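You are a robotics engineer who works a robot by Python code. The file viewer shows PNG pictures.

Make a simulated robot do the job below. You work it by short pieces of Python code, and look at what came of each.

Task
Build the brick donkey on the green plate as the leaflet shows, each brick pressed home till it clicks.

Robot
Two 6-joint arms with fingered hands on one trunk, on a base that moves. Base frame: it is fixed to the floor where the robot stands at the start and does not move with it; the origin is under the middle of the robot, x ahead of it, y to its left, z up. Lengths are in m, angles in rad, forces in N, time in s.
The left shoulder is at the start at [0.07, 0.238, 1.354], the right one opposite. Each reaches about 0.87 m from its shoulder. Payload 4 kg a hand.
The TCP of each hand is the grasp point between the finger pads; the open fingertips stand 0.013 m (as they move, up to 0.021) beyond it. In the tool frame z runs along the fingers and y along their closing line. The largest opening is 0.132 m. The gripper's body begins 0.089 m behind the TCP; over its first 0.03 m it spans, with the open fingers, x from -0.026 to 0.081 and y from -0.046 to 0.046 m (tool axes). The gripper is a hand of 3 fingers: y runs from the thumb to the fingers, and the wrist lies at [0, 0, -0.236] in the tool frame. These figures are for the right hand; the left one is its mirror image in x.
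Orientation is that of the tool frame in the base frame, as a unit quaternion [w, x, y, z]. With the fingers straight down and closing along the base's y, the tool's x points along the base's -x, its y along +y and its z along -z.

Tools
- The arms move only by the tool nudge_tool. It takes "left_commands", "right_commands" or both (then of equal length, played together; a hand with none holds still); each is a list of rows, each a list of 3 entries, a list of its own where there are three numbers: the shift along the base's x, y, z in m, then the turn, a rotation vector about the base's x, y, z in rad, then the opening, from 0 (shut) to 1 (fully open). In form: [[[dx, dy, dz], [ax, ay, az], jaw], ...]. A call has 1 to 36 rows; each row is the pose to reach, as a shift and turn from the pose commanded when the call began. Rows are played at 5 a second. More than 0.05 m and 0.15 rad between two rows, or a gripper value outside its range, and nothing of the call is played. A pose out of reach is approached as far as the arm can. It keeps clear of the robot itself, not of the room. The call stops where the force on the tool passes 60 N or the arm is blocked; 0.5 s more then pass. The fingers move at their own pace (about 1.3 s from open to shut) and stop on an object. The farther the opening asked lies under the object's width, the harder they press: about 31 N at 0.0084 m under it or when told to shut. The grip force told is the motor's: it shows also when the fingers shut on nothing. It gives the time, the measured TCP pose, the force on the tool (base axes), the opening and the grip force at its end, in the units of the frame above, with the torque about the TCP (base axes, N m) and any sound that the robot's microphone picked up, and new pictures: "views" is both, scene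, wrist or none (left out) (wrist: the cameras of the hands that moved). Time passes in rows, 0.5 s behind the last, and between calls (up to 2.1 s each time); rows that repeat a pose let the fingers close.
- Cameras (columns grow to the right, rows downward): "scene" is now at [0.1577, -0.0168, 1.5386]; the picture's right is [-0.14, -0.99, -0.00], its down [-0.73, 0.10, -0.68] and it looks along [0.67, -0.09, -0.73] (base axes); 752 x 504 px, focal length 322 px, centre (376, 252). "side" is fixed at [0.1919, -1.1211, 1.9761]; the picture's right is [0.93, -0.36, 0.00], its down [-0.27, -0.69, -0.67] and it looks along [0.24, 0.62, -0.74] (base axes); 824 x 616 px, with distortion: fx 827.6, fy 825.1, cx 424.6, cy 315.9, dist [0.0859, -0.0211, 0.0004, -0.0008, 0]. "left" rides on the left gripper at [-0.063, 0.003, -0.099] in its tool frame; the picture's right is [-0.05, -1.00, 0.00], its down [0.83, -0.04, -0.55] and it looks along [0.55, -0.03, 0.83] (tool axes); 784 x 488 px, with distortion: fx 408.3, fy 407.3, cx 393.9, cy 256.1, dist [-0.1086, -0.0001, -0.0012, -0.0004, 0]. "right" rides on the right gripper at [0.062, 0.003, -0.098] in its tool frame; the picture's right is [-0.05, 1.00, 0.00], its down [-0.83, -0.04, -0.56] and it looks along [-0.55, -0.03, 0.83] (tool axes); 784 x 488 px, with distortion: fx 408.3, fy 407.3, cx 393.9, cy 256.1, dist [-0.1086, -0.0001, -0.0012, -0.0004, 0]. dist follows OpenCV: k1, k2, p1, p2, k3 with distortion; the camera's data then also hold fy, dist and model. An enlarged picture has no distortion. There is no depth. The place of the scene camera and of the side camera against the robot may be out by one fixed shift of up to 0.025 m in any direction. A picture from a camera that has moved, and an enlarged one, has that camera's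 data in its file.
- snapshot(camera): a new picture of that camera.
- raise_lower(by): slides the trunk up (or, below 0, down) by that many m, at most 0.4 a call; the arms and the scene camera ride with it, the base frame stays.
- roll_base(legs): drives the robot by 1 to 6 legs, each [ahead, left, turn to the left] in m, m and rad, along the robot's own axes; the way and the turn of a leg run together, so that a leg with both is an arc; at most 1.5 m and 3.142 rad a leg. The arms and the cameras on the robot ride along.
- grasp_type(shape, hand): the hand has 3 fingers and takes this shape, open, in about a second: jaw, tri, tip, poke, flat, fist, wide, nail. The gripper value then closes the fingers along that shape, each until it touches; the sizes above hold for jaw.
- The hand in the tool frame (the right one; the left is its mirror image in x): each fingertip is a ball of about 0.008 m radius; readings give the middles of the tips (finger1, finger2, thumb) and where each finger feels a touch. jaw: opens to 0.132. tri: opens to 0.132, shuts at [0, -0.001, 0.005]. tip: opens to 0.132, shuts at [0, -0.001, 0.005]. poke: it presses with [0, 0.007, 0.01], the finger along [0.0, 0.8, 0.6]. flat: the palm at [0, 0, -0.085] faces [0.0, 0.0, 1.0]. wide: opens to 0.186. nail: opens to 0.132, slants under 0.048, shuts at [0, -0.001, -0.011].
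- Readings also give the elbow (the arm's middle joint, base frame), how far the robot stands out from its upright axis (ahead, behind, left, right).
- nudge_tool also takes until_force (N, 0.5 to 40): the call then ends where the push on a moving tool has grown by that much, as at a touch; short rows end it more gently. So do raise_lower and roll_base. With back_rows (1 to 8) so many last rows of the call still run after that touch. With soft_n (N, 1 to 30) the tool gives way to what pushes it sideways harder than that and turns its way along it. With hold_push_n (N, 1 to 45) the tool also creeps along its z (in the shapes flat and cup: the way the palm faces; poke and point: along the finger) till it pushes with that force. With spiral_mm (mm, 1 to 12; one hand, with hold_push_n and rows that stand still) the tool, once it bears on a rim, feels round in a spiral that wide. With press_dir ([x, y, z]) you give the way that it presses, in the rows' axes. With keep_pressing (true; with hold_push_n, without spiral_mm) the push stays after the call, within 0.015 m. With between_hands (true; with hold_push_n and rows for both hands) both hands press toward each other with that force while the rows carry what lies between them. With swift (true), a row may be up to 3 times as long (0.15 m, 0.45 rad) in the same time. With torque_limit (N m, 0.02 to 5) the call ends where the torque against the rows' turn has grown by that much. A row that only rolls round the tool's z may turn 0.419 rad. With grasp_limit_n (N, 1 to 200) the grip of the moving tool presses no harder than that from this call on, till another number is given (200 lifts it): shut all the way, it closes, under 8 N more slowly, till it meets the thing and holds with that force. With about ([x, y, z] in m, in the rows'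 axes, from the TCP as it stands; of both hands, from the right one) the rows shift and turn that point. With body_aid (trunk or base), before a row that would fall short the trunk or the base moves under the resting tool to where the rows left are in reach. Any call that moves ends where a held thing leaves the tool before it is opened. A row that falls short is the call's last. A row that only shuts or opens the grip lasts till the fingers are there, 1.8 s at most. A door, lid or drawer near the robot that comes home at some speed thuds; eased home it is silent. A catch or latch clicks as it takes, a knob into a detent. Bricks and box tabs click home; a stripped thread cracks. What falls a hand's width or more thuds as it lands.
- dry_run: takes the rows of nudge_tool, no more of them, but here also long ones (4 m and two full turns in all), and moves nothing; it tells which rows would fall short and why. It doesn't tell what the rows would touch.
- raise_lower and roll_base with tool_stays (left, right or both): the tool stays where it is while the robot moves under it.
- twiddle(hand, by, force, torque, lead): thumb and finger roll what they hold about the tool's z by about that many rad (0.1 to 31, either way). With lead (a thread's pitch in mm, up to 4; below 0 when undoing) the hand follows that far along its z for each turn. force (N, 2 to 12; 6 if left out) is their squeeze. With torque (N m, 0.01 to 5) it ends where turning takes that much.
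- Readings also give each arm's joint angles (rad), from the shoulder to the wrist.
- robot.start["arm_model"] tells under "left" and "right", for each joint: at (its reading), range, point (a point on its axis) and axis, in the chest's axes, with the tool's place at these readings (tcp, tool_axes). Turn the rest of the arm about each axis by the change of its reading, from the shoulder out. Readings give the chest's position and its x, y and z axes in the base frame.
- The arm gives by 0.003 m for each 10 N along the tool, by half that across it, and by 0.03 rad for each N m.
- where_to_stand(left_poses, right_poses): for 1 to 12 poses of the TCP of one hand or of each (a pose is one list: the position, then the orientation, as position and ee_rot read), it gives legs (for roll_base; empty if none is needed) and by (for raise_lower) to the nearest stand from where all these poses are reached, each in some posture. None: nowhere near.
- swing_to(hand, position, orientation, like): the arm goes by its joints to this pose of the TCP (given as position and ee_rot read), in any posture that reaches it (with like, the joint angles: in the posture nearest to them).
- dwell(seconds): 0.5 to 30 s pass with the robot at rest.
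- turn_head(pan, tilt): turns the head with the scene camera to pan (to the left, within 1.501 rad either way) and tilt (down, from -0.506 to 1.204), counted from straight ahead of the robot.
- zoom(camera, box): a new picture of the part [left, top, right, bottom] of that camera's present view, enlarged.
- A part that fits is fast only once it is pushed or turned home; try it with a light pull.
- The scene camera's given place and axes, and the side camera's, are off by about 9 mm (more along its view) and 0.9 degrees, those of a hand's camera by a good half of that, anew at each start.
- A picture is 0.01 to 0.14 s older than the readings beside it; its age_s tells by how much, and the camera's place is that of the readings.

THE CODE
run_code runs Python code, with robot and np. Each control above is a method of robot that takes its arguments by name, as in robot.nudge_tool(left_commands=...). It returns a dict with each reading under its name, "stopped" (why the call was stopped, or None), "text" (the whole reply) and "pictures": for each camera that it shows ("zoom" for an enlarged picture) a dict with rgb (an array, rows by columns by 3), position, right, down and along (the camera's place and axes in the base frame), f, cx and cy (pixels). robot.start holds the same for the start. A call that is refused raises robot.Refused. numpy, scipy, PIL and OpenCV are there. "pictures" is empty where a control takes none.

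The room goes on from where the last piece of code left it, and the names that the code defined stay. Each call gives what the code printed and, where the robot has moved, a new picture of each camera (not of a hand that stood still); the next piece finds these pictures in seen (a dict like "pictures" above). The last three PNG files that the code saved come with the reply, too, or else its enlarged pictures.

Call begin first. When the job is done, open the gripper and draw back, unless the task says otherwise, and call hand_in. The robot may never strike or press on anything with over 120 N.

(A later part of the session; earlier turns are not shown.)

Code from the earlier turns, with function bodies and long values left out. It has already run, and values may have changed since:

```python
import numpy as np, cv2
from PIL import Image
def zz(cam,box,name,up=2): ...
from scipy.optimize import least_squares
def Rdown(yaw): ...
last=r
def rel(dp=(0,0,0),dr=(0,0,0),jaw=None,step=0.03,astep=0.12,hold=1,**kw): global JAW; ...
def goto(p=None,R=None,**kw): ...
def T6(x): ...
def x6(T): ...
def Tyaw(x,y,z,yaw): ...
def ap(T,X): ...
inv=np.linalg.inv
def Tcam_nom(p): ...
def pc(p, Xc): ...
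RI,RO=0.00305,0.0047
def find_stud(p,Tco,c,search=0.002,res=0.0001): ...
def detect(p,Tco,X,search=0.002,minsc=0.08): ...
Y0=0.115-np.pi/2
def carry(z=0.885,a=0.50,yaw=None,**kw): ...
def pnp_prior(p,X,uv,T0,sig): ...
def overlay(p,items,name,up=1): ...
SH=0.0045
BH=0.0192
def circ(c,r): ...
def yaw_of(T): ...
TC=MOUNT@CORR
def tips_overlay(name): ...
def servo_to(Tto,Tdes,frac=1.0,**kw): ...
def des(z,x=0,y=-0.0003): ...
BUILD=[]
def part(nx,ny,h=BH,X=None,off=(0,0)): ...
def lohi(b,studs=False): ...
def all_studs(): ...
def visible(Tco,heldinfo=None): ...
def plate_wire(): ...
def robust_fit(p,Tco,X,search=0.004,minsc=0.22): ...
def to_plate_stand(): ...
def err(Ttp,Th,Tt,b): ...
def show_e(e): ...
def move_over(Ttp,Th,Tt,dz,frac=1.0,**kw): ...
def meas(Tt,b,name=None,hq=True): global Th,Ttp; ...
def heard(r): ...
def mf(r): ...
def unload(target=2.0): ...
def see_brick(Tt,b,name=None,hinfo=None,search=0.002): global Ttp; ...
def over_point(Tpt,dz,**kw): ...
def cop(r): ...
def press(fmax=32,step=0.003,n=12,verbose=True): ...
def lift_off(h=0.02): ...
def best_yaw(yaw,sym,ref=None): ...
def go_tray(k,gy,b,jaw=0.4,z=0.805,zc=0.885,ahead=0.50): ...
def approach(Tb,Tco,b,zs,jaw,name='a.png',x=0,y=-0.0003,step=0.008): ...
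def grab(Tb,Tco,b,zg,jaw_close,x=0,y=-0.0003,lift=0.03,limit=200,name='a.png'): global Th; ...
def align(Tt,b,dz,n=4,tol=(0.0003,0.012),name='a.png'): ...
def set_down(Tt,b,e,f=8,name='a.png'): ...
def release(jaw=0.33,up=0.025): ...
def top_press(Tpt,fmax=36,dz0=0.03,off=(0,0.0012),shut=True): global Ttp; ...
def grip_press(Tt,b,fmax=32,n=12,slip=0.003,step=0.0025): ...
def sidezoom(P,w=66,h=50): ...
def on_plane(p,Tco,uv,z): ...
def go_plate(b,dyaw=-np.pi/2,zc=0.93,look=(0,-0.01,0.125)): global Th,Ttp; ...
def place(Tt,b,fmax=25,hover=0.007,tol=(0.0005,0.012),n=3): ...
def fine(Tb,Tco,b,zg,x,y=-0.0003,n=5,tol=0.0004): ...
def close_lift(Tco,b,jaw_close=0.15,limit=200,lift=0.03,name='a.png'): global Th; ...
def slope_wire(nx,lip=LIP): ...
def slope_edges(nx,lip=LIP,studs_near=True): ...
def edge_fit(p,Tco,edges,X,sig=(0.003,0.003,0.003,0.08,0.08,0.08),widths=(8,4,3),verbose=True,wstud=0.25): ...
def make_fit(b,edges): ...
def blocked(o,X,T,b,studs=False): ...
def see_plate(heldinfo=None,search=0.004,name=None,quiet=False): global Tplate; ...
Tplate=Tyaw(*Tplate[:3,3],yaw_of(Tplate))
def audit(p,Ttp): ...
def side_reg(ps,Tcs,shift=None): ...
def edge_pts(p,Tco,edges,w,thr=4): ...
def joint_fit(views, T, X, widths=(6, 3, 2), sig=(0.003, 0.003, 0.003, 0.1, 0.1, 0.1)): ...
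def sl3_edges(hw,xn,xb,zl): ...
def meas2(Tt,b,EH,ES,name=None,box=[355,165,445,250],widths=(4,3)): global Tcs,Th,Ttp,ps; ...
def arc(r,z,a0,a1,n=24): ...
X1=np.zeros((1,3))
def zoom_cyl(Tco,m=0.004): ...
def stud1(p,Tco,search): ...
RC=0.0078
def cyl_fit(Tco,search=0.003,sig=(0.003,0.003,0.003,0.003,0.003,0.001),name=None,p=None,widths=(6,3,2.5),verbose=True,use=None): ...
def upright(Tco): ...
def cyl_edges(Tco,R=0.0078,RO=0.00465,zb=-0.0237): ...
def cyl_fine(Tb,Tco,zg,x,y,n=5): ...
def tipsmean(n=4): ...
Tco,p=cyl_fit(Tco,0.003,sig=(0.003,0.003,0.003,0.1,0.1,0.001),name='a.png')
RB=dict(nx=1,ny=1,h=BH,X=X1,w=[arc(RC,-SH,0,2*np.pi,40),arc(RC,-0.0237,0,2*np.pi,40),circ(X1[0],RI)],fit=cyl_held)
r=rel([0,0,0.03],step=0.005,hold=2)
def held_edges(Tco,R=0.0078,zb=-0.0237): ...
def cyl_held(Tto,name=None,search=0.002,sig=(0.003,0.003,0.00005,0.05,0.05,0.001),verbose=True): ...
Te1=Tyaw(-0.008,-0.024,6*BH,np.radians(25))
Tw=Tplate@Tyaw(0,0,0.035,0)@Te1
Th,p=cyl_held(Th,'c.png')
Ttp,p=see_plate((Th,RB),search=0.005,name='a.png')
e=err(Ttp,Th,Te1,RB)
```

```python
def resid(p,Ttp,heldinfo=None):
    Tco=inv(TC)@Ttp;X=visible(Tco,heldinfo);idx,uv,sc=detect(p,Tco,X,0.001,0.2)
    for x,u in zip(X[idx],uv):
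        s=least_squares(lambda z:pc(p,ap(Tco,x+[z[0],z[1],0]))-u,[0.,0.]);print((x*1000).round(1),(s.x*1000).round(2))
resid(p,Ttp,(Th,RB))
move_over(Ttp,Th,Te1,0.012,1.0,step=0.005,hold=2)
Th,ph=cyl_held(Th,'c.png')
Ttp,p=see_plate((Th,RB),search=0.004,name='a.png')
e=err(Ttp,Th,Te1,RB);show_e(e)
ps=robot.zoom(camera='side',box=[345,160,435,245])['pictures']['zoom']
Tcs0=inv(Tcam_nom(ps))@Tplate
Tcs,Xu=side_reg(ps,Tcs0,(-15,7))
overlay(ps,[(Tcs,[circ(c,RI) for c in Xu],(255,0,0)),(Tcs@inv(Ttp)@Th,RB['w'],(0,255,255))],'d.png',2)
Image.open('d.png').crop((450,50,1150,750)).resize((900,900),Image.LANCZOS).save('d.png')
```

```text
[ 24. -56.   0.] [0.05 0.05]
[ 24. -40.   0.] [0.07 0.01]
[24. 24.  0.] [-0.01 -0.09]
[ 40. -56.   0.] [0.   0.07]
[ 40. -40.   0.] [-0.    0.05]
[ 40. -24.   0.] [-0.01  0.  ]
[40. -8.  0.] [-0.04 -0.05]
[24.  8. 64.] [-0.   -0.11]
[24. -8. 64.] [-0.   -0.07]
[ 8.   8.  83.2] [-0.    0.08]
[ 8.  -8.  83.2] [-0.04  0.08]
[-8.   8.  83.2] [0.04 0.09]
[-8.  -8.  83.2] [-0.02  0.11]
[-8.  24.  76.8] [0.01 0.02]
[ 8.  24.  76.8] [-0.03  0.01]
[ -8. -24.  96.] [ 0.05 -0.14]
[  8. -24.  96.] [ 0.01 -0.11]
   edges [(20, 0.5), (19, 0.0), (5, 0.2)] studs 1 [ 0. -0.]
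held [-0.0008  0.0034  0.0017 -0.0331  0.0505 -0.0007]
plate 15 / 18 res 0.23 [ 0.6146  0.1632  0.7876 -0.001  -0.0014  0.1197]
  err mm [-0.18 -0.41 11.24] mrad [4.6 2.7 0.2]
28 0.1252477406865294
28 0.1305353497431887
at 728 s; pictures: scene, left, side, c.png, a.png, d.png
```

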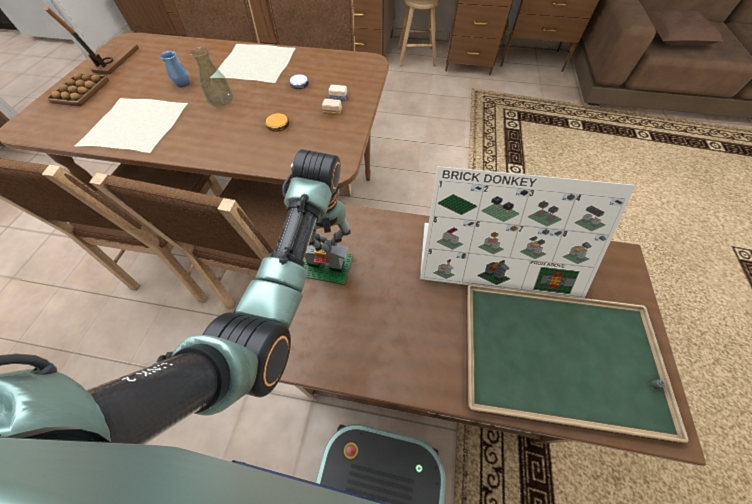

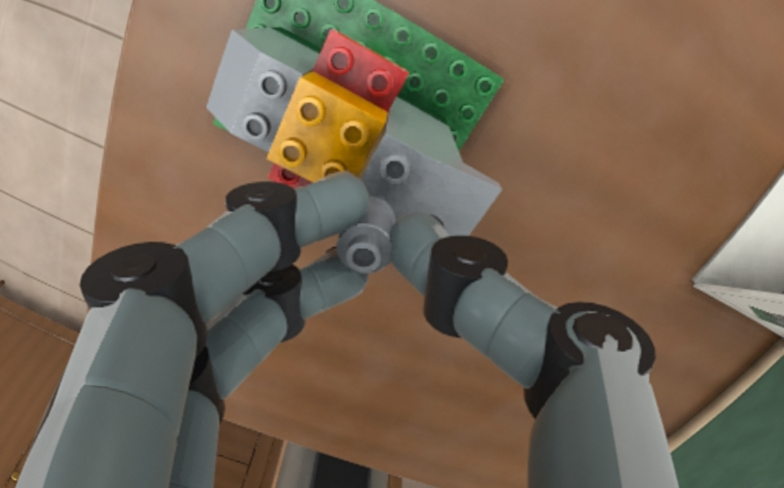

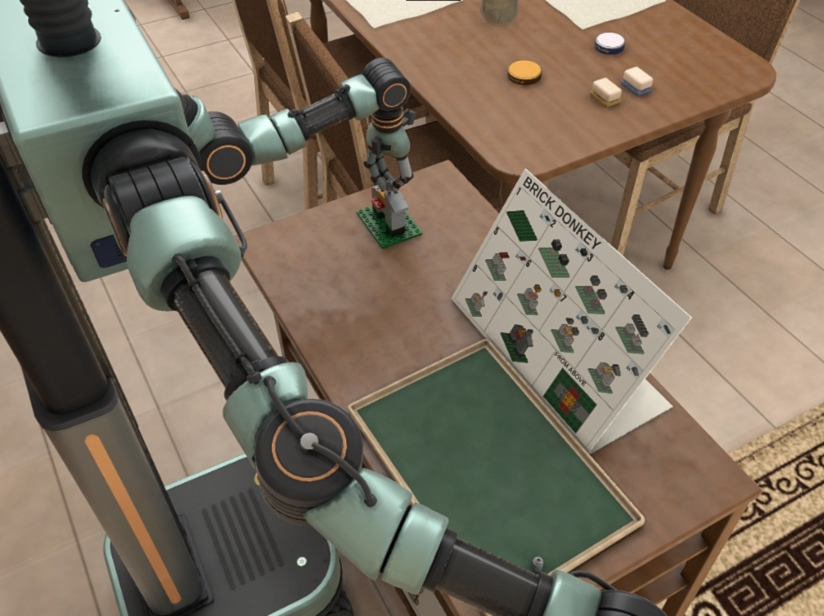

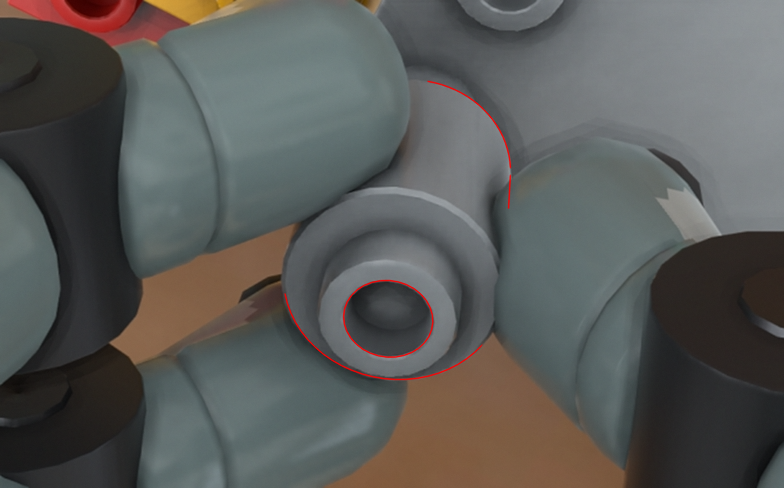

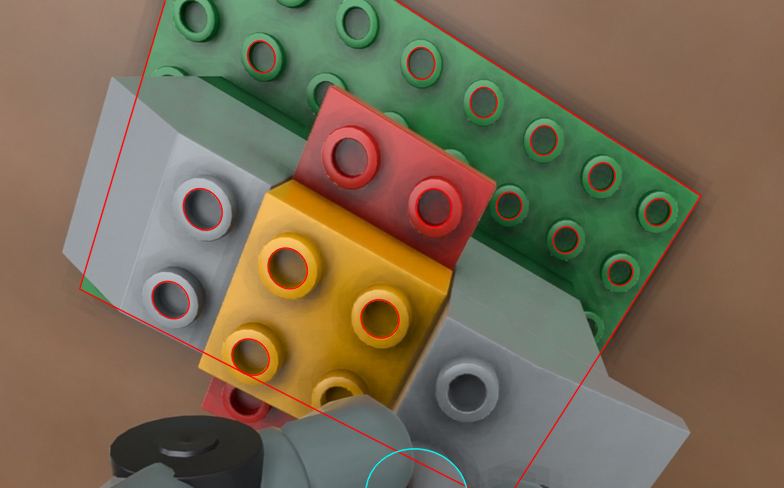

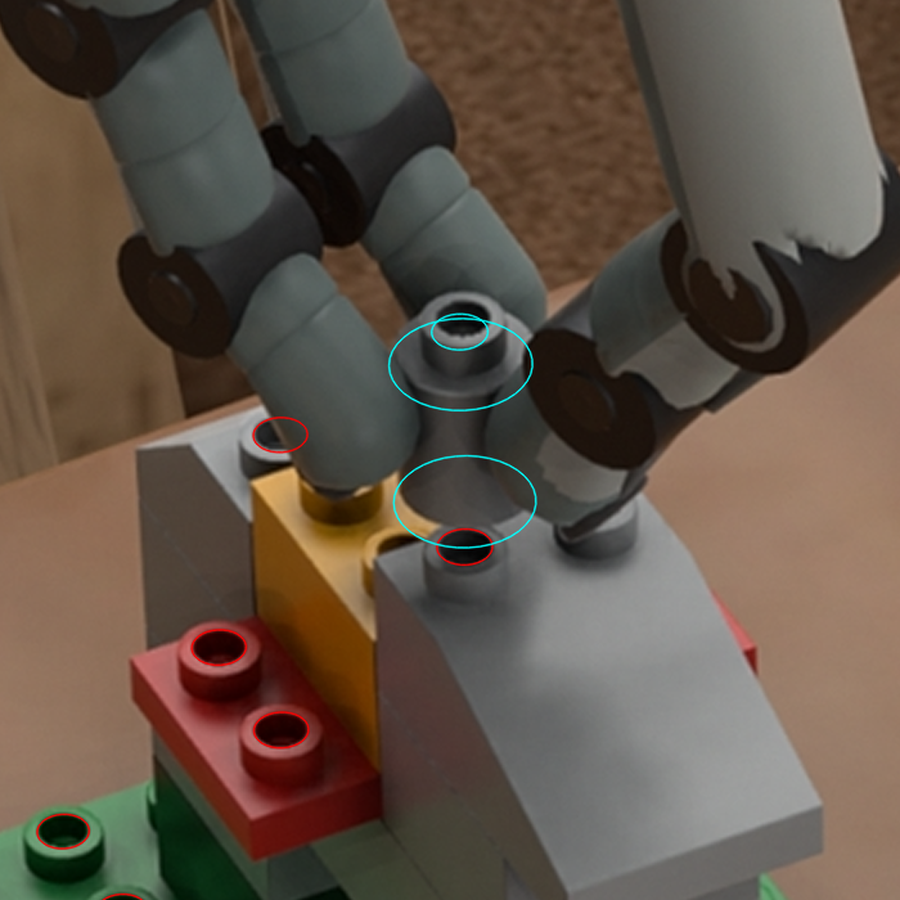

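```python
def ear_joint(ph,Ttp,ps,Tcs,T,R=None,use_side=True):
    Tch=inv(TC)@Ttp
    fh=find_stud(ph,Tch@T,X1[0],0.002);fs=find_stud(ps,Tcs@T,X1[0],0.003) if use_side else None
    print('  stud scores',round(fh[1],2),None if fs is None else round(fs[1],2))
    if fs is not None:
        s=least_squares(lambda x:np.r_[pc(ph,ap(Tch,x))-fh[0],pc(ps,ap(Tcs,x))-fs[0]],T[:3,3]);print('  tri',(s.x*1000).round(2),s.fun.round(2))
        T=T.copy();T[:3,3]=s.x
    Rr=RC if R is None else R
    for w in (7,3,2.5):
        Ps,Ns,Us,Es=edge_pts(ph,Tch@T,held_edges(Tch@T,Rr),w);T1=T.copy();U=Ps.copy();U[:,:2]/=Rr
        def f(x):
            Tn=T1@T6(np.r_[0,0,0,x[0],x[1],0]);P=U*[x[2],x[2],1]
            return np.r_[((pc(ph,ap(Tch@Tn,P))-Us)*Ns).sum(1),0 if R is None else (x[2]-R)*1e7]
        s=least_squares(f,[0,0,Rr],loss='soft_l1',f_scale=0.7,x_scale=[1e-2,1e-2,1e-4]);T=T1@T6(np.r_[0,0,0,s.x[0],s.x[1],0]);Rr=s.x[2]
    print('  R',round(Rr*1000,3),[(int((Es==j).sum()),round(float(np.median(s.fun[:-1][Es==j])),1)) for j in np.unique(Es)])
    return T,Rr
T,Rr=ear_joint(ph,Ttp,ps,Tcs,inv(Ttp)@Th)
print(x6(inv(des(0,0,0))@Ttp@T));show_e(err(Ttp,Ttp@T,Te1,RB))
RB['w']=[arc(Rr,-SH,0,2*np.pi,40),arc(Rr,-0.0237,0,2*np.pi,40),circ(X1[0],RI)]
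overlay(ps,[(Tcs@T,RB['w'],(0,255,255))],'d.png',3)
Image.open('d.png').crop((950,350,1500,900)).resize((900,900),Image.LANCZOS).save('d.png')
overlay(ph,[(inv(TC)@Ttp@T,RB['w'],(255,0,0))],'c.png',1)
```

```text
stud scores 0.47 0.58
  tri [ -7.16 -24.28 127.71] [-0.19  0.09  0.83  0.32]
  R 7.65 [(18, -0.1), (19, 0.0), (7, -0.9)]
[ 0.      0.0034  0.003  -0.0346  0.0548 -0.0007]
  err mm [ 0.48 -0.53 12.51] mrad [3.2 7.  0.2]
at 728 s; pictures: d.png, c.png
```

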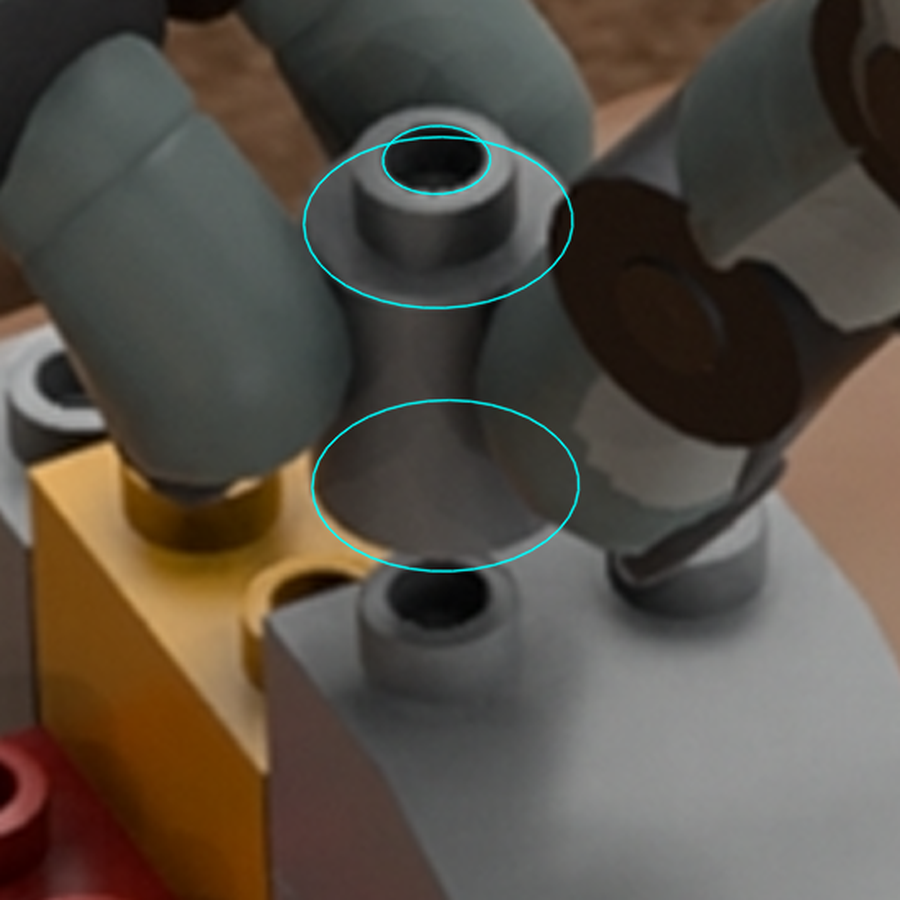

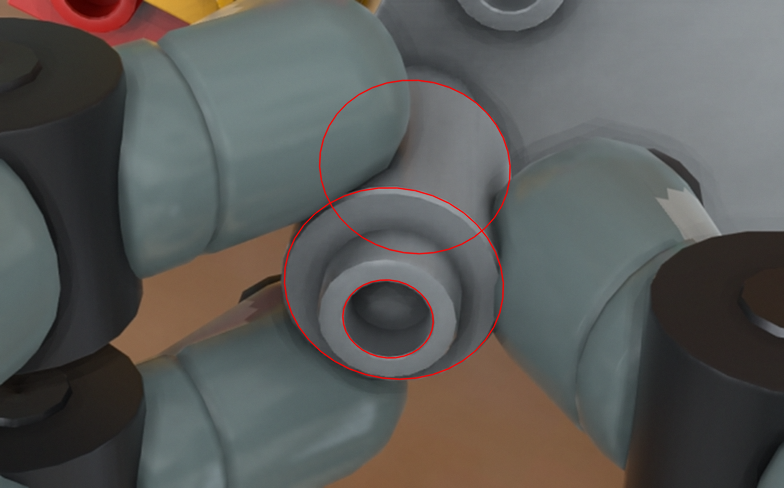

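```python
RC=0.00765
def held_edges(Tco,R=0.00765,zb=-0.0233):
    o=inv(Tco)[:3,3];a=np.arctan2(o[1],o[0]);s=np.arccos(R/np.hypot(o[0],o[1]))
    q=np.array([R*np.cos(a-s),R*np.sin(a-s),0])
    return [arc(R,-SH,a+np.pi-1.3,a+np.pi+1.1),arc(R,zb,a-1.35,a+0.02,20),np.array([q+[0,0,zb],q+[0,0,zb+0.006]])]
def meas_ear(Tt,use_side=True,pics=True):
    global Th,Ttp,Tcs,ps,ph
    ph=zoom_cyl(inv(TC)@Th,0.004)
    Ttp,p=see_plate((Th,RB),search=0.004,name='a.png' if pics else None,quiet=True)
    ps=robot.zoom(camera='side',box=[345,160,435,245])['pictures']['zoom'];Tcs,_=side_reg(ps,Tcs)
    T=inv(Ttp)@Th
    if not use_side:
        f=find_stud(ph,inv(TC)@Th,X1[0],0.002);Tc,_=pnp_prior(ph,X1,f[0][None],inv(TC)@Th,(1,1,0.00002,0.001,0.001,0.001));T=inv(Ttp)@TC@Tc
    T,_=ear_joint(ph,Ttp,ps,Tcs,T,RC,use_side);Th=Ttp@T
    print('  held',x6(inv(des(0,0,0))@Th));e=err(Ttp,Th,Tt,RB);show_e(e)
    if pics:
        overlay(ps,[(Tcs@T,RB['w'],(0,255,255))],'d.png',3);u=pc(ps,ap(Tcs@T,[0,0,-0.012]))*3
        Image.open('d.png').crop((int(u[0])-275,int(u[1])-275,int(u[0])+275,int(u[1])+275)).resize((700,700),Image.LANCZOS).save('d.png')
        overlay(ph,[(inv(TC)@Th,RB['w'],(255,0,0))],'c.png',1)
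    return e
def side_reg(ps,Tcs,shift=None,verbose=False):
    X=all_studs();o=inv(Tcs)[:3,3];k=np.ones(len(X),bool)
    for b in BUILD: k&=~blocked(o,X,b['T'],b)
    Xv=X[k]
    if shift is not None:
        Tcs=Tcs.copy();Tcs[:2,3]+=np.array(shift)/ps['f']*Tcs[2,3]
    for s in [0.003,0.001]:
        idx,uv,sc=detect(ps,Tcs,Xv,s,0.2)
        e=np.linalg.norm(pc(ps,ap(Tcs,Xv[idx]))-uv-np.median(pc(ps,ap(Tcs,Xv[idx]))-uv,0),axis=1);k=e<(3 if s>0.002 else 0.8)
        Tcs,res=pnp_prior(ps,Xv[idx[k]],uv[k],Tcs,(0.02,0.02,0.02,0.02,0.02,0.02))
    if verbose or k.sum()<15 or res.std()>0.3: print('side',k.sum(),res.std())
    return Tcs,Xv[idx[k]]
Th=Ttp@T
e=meas_ear(Te1,pics=False)
for i in range(3):
    move_over(Ttp,Th,Te1,0.0062,1.0 if i==0 else 0.8,step=0.003,hold=2);print(mf(last))
    e=meas_ear(Te1)
    if np.abs(e[:2]).max()<0.0003 and np.abs(e[3:5]).max()<0.015: break
```

```text
stud scores 0.46 0.58
  tri [ -7.16 -24.27 127.7 ] [-0.2   0.1   0.86  0.33]
  R 7.65 [(20, -0.6), (19, -0.1), (6, -0.4)]
  held [ 0.      0.0034  0.003  -0.0344  0.0463 -0.0006]
  err mm [ 0.68 -0.52 12.5 ] mrad [ 3.5 -1.4  0.3]
[-0.28  0.21 -0.13]
  stud scores 0.46 0.6
  tri [ -7.32 -23.64 121.94] [-0.08  0.04  0.36  0.14]
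  R 7.65 [(18, -0.5), (19, -0.1), (5, -0.7)]
  held [ 0.0001  0.0034  0.003  -0.0346  0.0476 -0.0006]
  err mm [ 0.71 -0.06  6.74] mrad [-3.8  2.4  0.2]
[ 0.15 -0.09  0.07]
  stud scores 0.46 0.59
  tri [ -7.32 -23.55 121.85] [-0.05  0.02  0.21  0.08]
  R 7.65 [(19, -0.8), (19, -0.1), (6, -0.6)]
  held [ 0.0001  0.0034  0.0031 -0.0342  0.0485 -0.0007]
  err mm [0.73 0.03 6.65] mrad [-3.6  3.   0.5]
[ 0.18  0.55 -0.13]
  stud scores 0.46 0.57
  tri [ -8.31 -25.07 121.13] [-0.09  0.04  0.37  0.14]
  R 7.65 [(19, -0.5), (19, -0.0), (6, -0.4)]
  held [ 0.0001  0.0034  0.0031 -0.0341  0.0478 -0.0007]
  err mm [-0.76 -0.68  5.93] mrad [6.7 0.8 0.3]
at 731 s; pictures: scene, left, side, a.png, d.png, c.png
```

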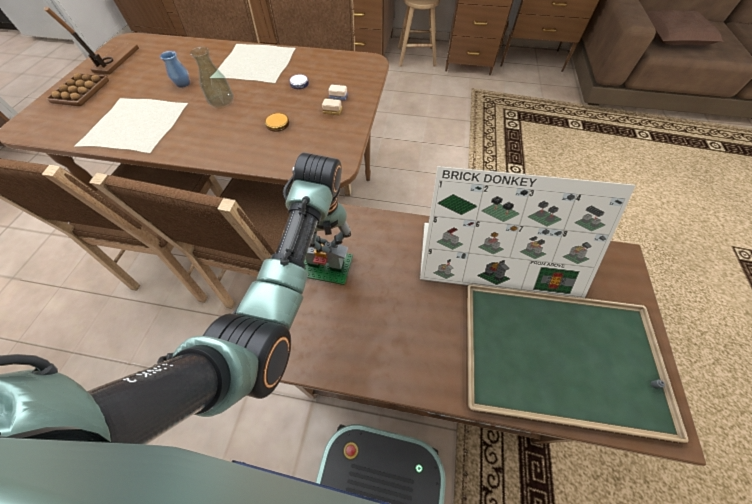

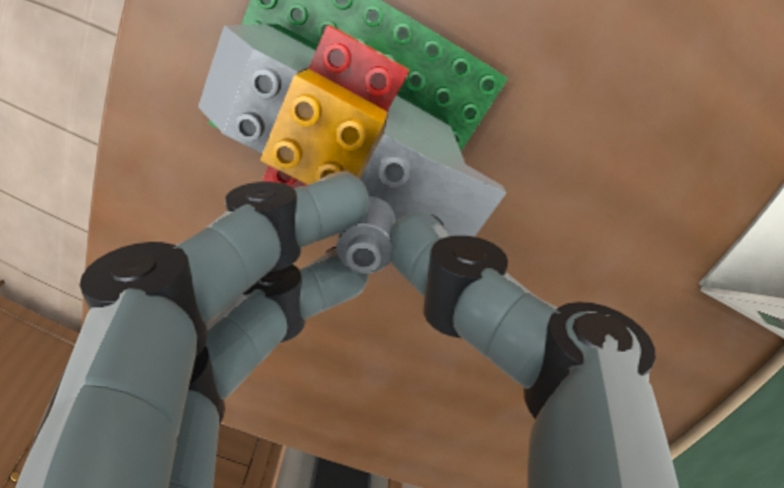

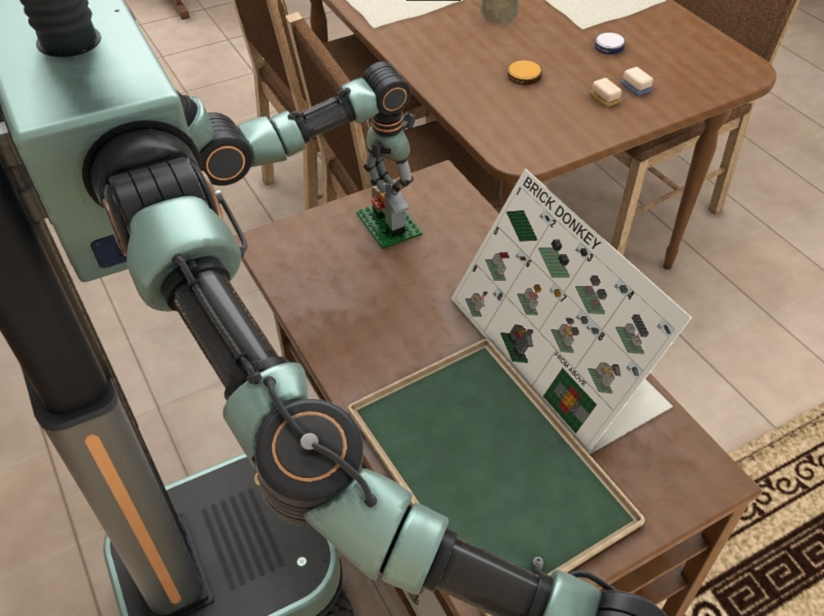

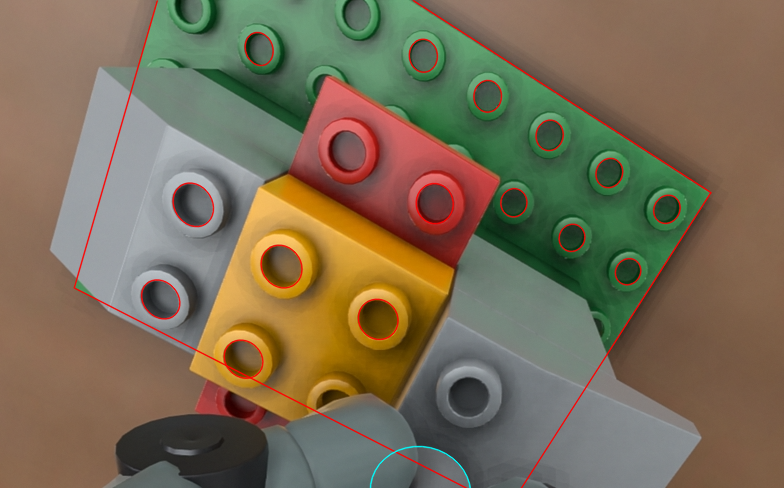

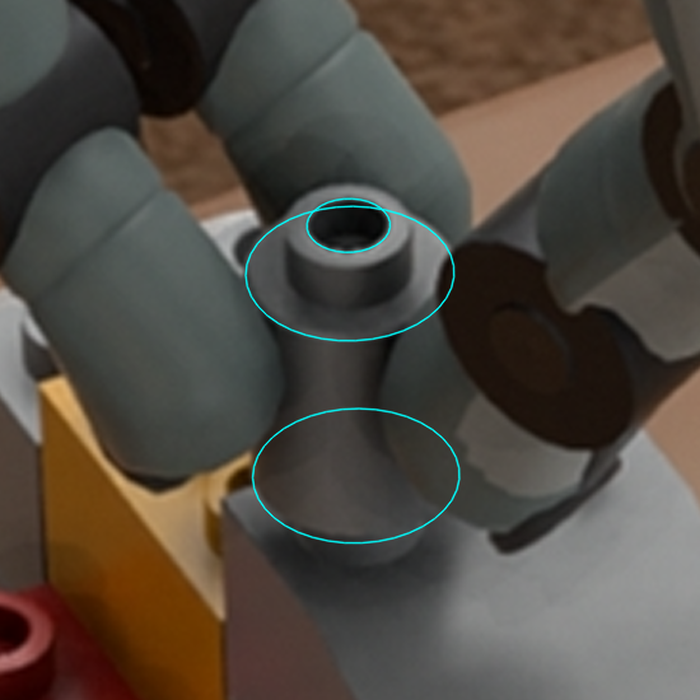

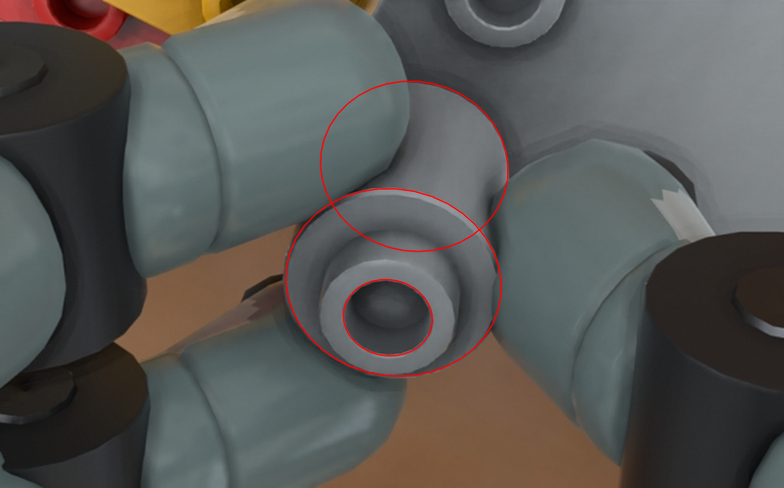

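```python
def nudge_e(Tt,e,g=0.6,dz=0.0):
    Rw=(Tplate@Tt)[:3,:3];r=rel(Rw@np.r_[-e[:2]*g,dz],step=0.001,hold=2);print('F',mf(r),cop(r).round(1),'CLICK' if 'click' in r['text'] else '');return r
for i in range(6):
    nudge_e(Te1,e,0.6,-0.0002 if e[2]>0.0055 else 0)
    e=meas_ear(Te1,pics=False)
    if np.hypot(*e[:2])<0.00035: break
if np.hypot(*e[:2])<0.0005:
    nudge_e(Te1,e,0.5,-(e[2]-0.003));e=meas_ear(Te1)
```

```text
F [ 0.29 -0.09 -0.02] [26.2 -8.8] 
  stud scores 0.43 0.59
  tri [ -7.85 -24.24 120.97] [-0.09  0.04  0.39  0.15]
  R 7.65 [(19, -0.7), (19, -0.1), (10, 0.3)]
  held [-0.0002  0.0033  0.0028 -0.0187  0.0269 -0.0007]
  err mm [0.5  0.25 5.78] mrad [ 22.1 -19.9   0.3]
F [-0.08 -0.03  0.12] [-9.  -9.6] 
  stud scores 0.45 0.6
  tri [ -8.19 -24.14 121.25] [-0.09  0.04  0.38  0.15]
  R 7.65 [(20, -0.7), (19, -0.1), (6, -0.3)]
  held [-0.0002  0.0035  0.0029 -0.0374  0.0228 -0.0005]
  err mm [0.34 0.02 6.05] mrad [  3.  -24.2   0.1]
F [-0.17  0.55  0.79] [ -7.8 -17.2] 
  stud scores 0.46 0.59
  tri [ -8.39 -24.93 118.66] [-0.06  0.03  0.23  0.09]
  R 7.65 [(20, -0.5), (19, -0.3), (7, -0.2)]
  held [-0.0002  0.0033  0.0031 -0.027   0.0271 -0.0006]
  err mm [-0.26 -0.35  3.47] mrad [ 13.7 -20.3   0.2]
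at 734 s; pictures: scene, side, a.png, d.png, c.png
```

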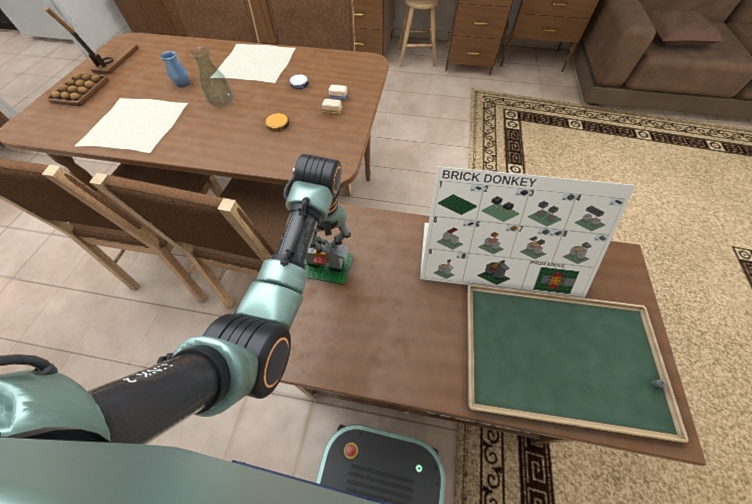

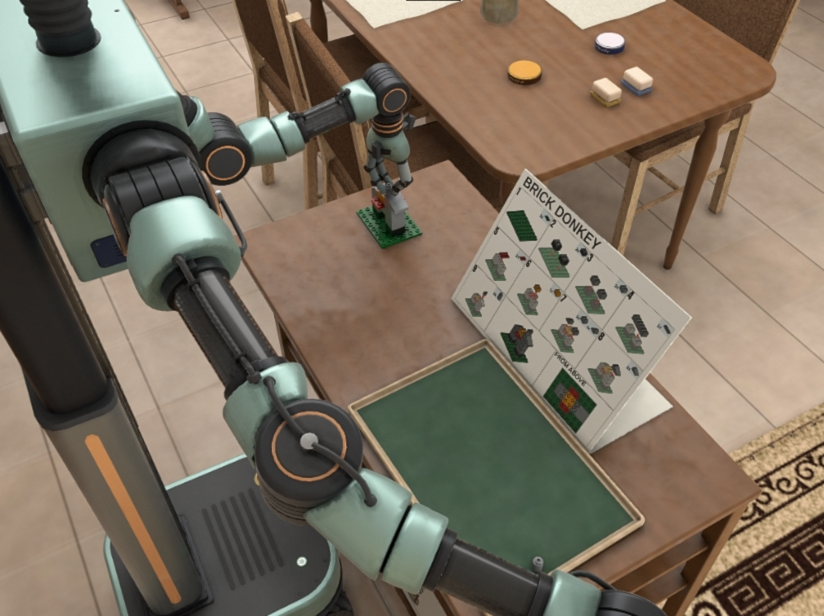

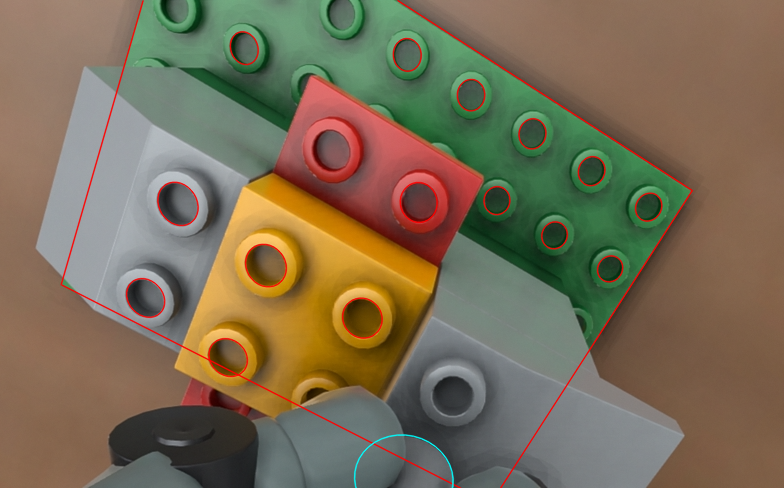

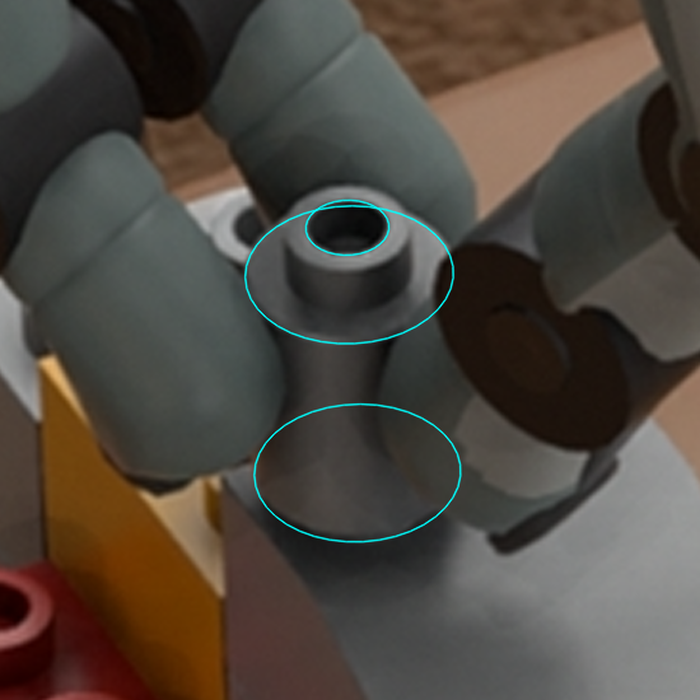

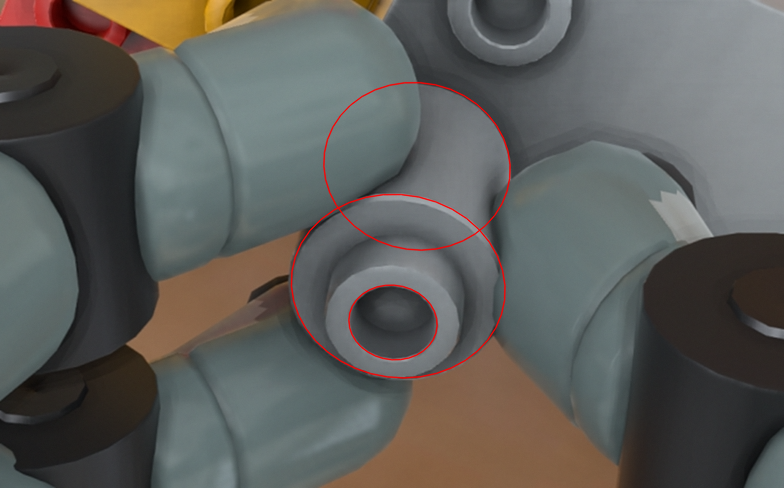

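```python
def top_off(Tt): return (inv(Ttp)@Th)[:3,3]-Tt[:3,3]
for i in range(6):
    d=top_off(Te1);lat=np.clip(-d[:2]*0.5,-0.0004,0.0004)
    r=rel(Tplate[:3,:3]@np.r_[lat,-0.0015],step=0.001,hold=2);ck='click' in r['text'];print('F',mf(r),cop(r).round(1),'gap',r['left_finger_gap'],'CLICK' if ck else '')
    e=meas_ear(Te1)
    if ck or mf(r)[2]>8 or Th[2,3]<-0.005: break
```

```text
F [0.18 0.67 3.27] [-0.7  3.5] gap 0.0046 
  stud scores 0.45 0.59
  tri [ -8.42 -25.18 118.22] [-0.09  0.04  0.37  0.15]
  R 7.65 [(21, -0.7), (19, -0.2), (7, -0.0)]
  held [-0.0002  0.0032  0.0033 -0.0203  0.0239 -0.0007]
  err mm [-0.3  -0.4   3.04] mrad [ 20.7 -24.4   0.2]
F [-0.87  0.68  3.45] [0.4 6.1] gap 0.0047 
  stud scores 0.46 0.59
  tri [ -7.84 -24.99 116.42] [-0.01  0.01  0.04  0.02]
  R 7.65 [(18, -0.2), (19, -0.1), (11, -0.1)]
  held [ 0.0002  0.0031  0.0036 -0.004   0.0475 -0.0011]
  err mm [-0.27 -0.15  1.23] mrad [34.6 -0.3  1.6]
F [-0.77 -0.62  3.87] [ -7.7 -13.4] gap 0.0047 CLICK
  stud scores 0.46 0.58
  tri [ -7.96 -24.58 115.35] [-0.07  0.04  0.32  0.12]
  R 7.65 [(18, -0.6), (17, -0.3), (6, -1.0)]
  held [ 0.      0.0033  0.0035 -0.0242  0.0489 -0.0007]
  err mm [-0.23 -0.18  0.15] mrad [15.2  0.9  0.3]
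at 737 s; pictures: scene, left, side, a.png, d.png, c.png
```

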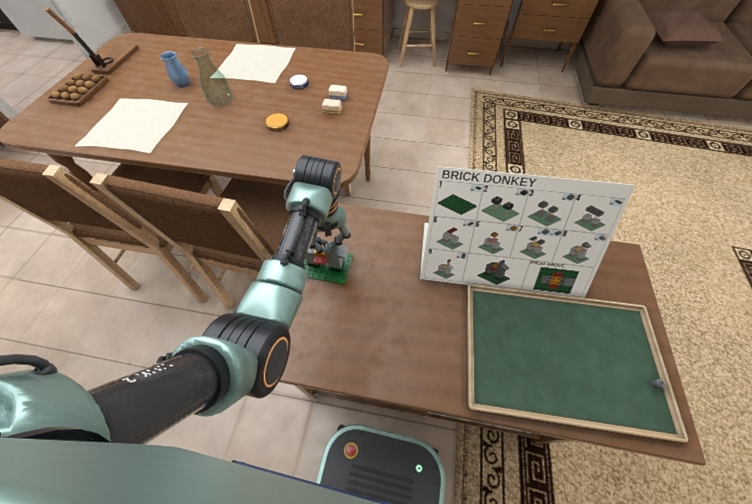

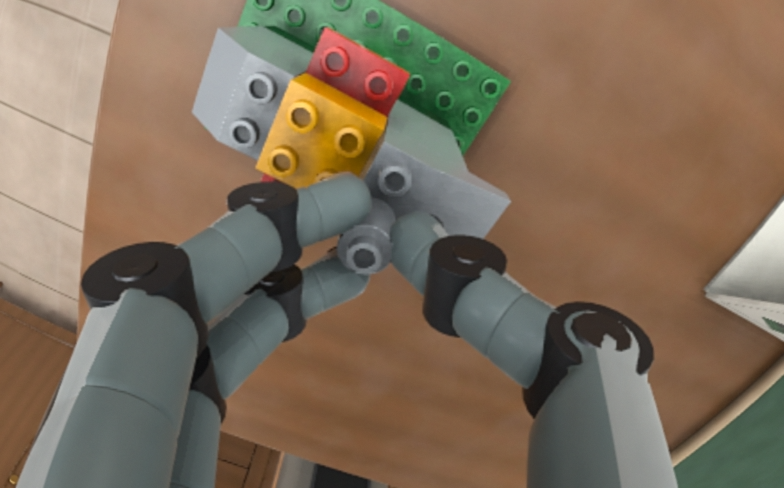

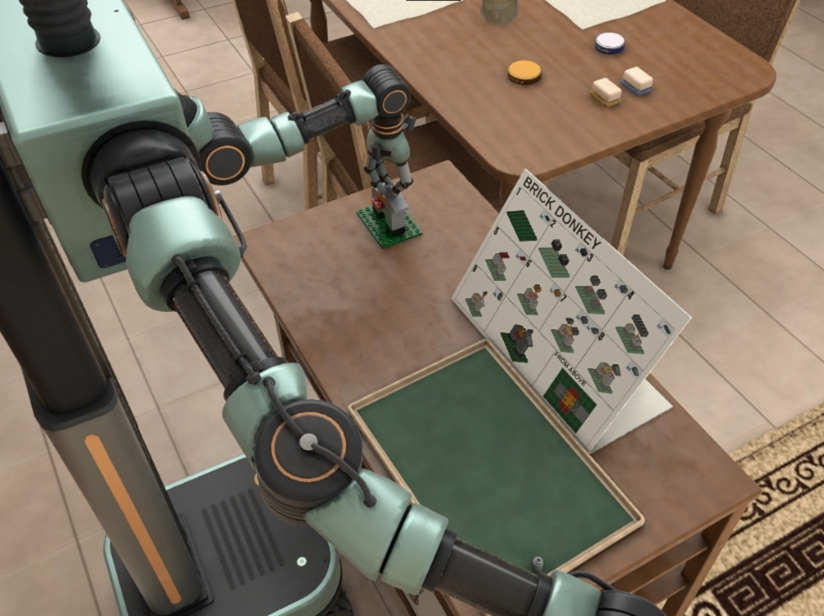

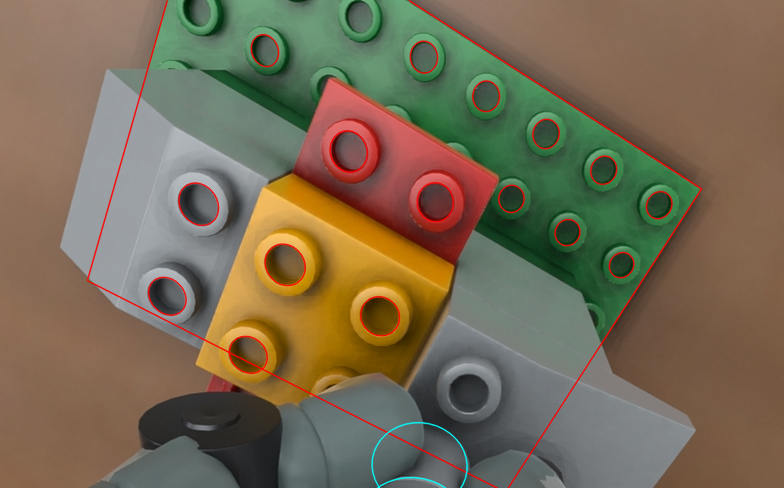

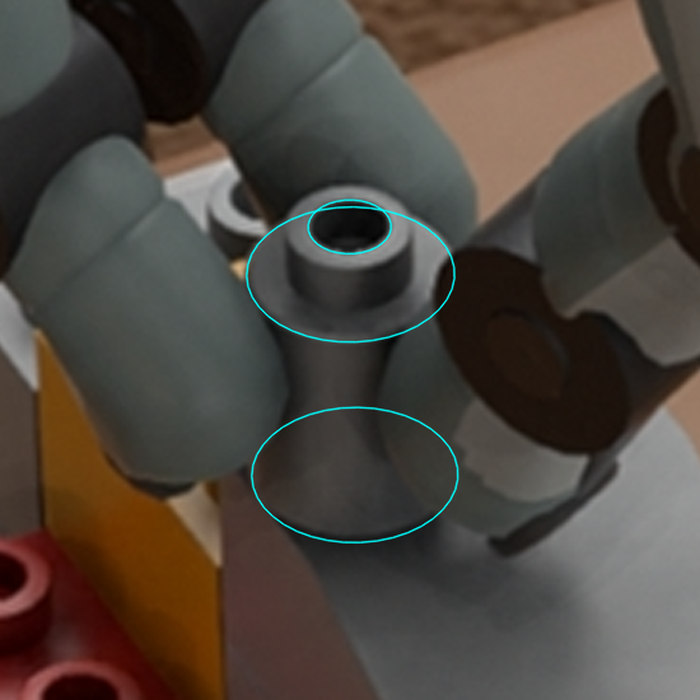

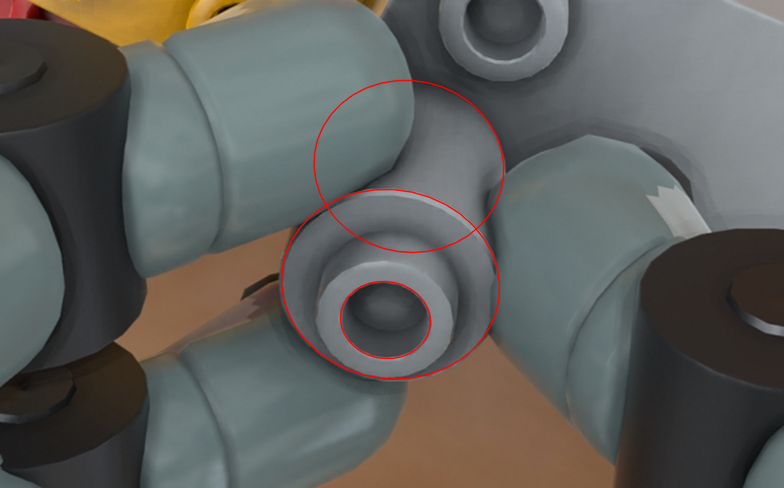

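```python
r=rel([0,0.0003,-0.001],step=0.001,hold=2);print(mf(r));e=meas_ear(Te1,pics=False)
tips=ap(inv(Ttp),np.array(last['left_fingertips']));print((tips*1000).round(1))
print('dist to own',(np.linalg.norm(tips[:,:2]-[-0.008,-0.024],axis=1)*1000).round(1),'to neighbour',(np.linalg.norm(tips[:,:2]-[0.008,-0.024],axis=1)*1000).round(1))
Tn=inv(TC)@Ttp@Tyaw(0.008,-0.024,6*BH,0)
pp=robot.zoom(camera='left',box=[290,140,490,280])['pictures']['zoom']
overlay(pp,[(Tn,[arc(RC,z,0,2*np.pi,40) for z in(-SH,-0.0095,-0.0237)],(255,0,0))],'c.png')
release(jaw=0.22,up=0.04)
BUILD.append(dict(RB,T=Te1,name='ear1'))
Ttp,p=see_plate(None,name='a.png');resid(p,Ttp)
zz('side',[355,160,445,245],'b.png',1)
```

```text
[-0.04 -0.21  5.81]
  stud scores 0.46 0.59
  tri [ -7.97 -24.49 115.28] [-0.09  0.04  0.38  0.15]
  R 7.65 [(19, -0.3), (12, -0.3), (12, -0.4)]
  held [ 0.0001  0.0033  0.0036 -0.0111  0.0436 -0.0009]
  err mm [-0.06  0.21  0.09] mrad [28.  -5.   0.4]
[[  0.7 -12.2 107.2]
 [-21.  -23.5 106.6]
 [ -2.1 -37.  107.3]]
dist to own [14.6 13.  14.2] to neighbour [13.9 29.  16.5]
unloaded [ 0.35 -0.54  0.87]
   left_wrist_force: [0.2, 0.9, -0.6] | left_mean force: [0.01, -0.15, 0.36] | left_finger_gap: 0.0291 | left_grip_force: 0.2
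plate 18 / 19 res 0.26 [ 0.6141  0.1637  0.7882  0.0014 -0.0015  0.1174]
[ 24. -56.   0.] [0.04 0.05]
[ 24. -40.   0.] [0.04 0.03]
[ 24. -24.   0.] [ 0.05 -0.  ]
[24. 40.  0.] [-0.02 -0.09]
[ 40. -56.   0.] [0.01 0.06]
[ 40. -40.   0.] [0.   0.02]
[ 40. -24.   0.] [ 0. -0.]
[40. -8.  0.] [-0.03 -0.  ]
[40.  8.  0.] [-0.05  0.  ]
[24.  8. 64.] [ 0.04 -0.11]
[24. -8. 64.] [ 0.04 -0.11]
[ 8.   8.  83.2] [0.02 0.04]
[ 8.  -8.  83.2] [-0.03  0.07]
[-8.   8.  83.2] [0.02 0.06]
[-8.  -8.  83.2] [-0.04  0.09]
[-8.  24.  76.8] [-0.01  0.02]
[ 8.  24.  76.8] [-0.02  0.01]
[  8. -24.  96.] [ 0.02 -0.18]
[ -8.  -24.  115.2] [ 0.06 -0.32]
7.23 times; it has an f, cx and cy of its own
at 742 s; pictures: scene, left, side, c.png, a.png, b.png
```

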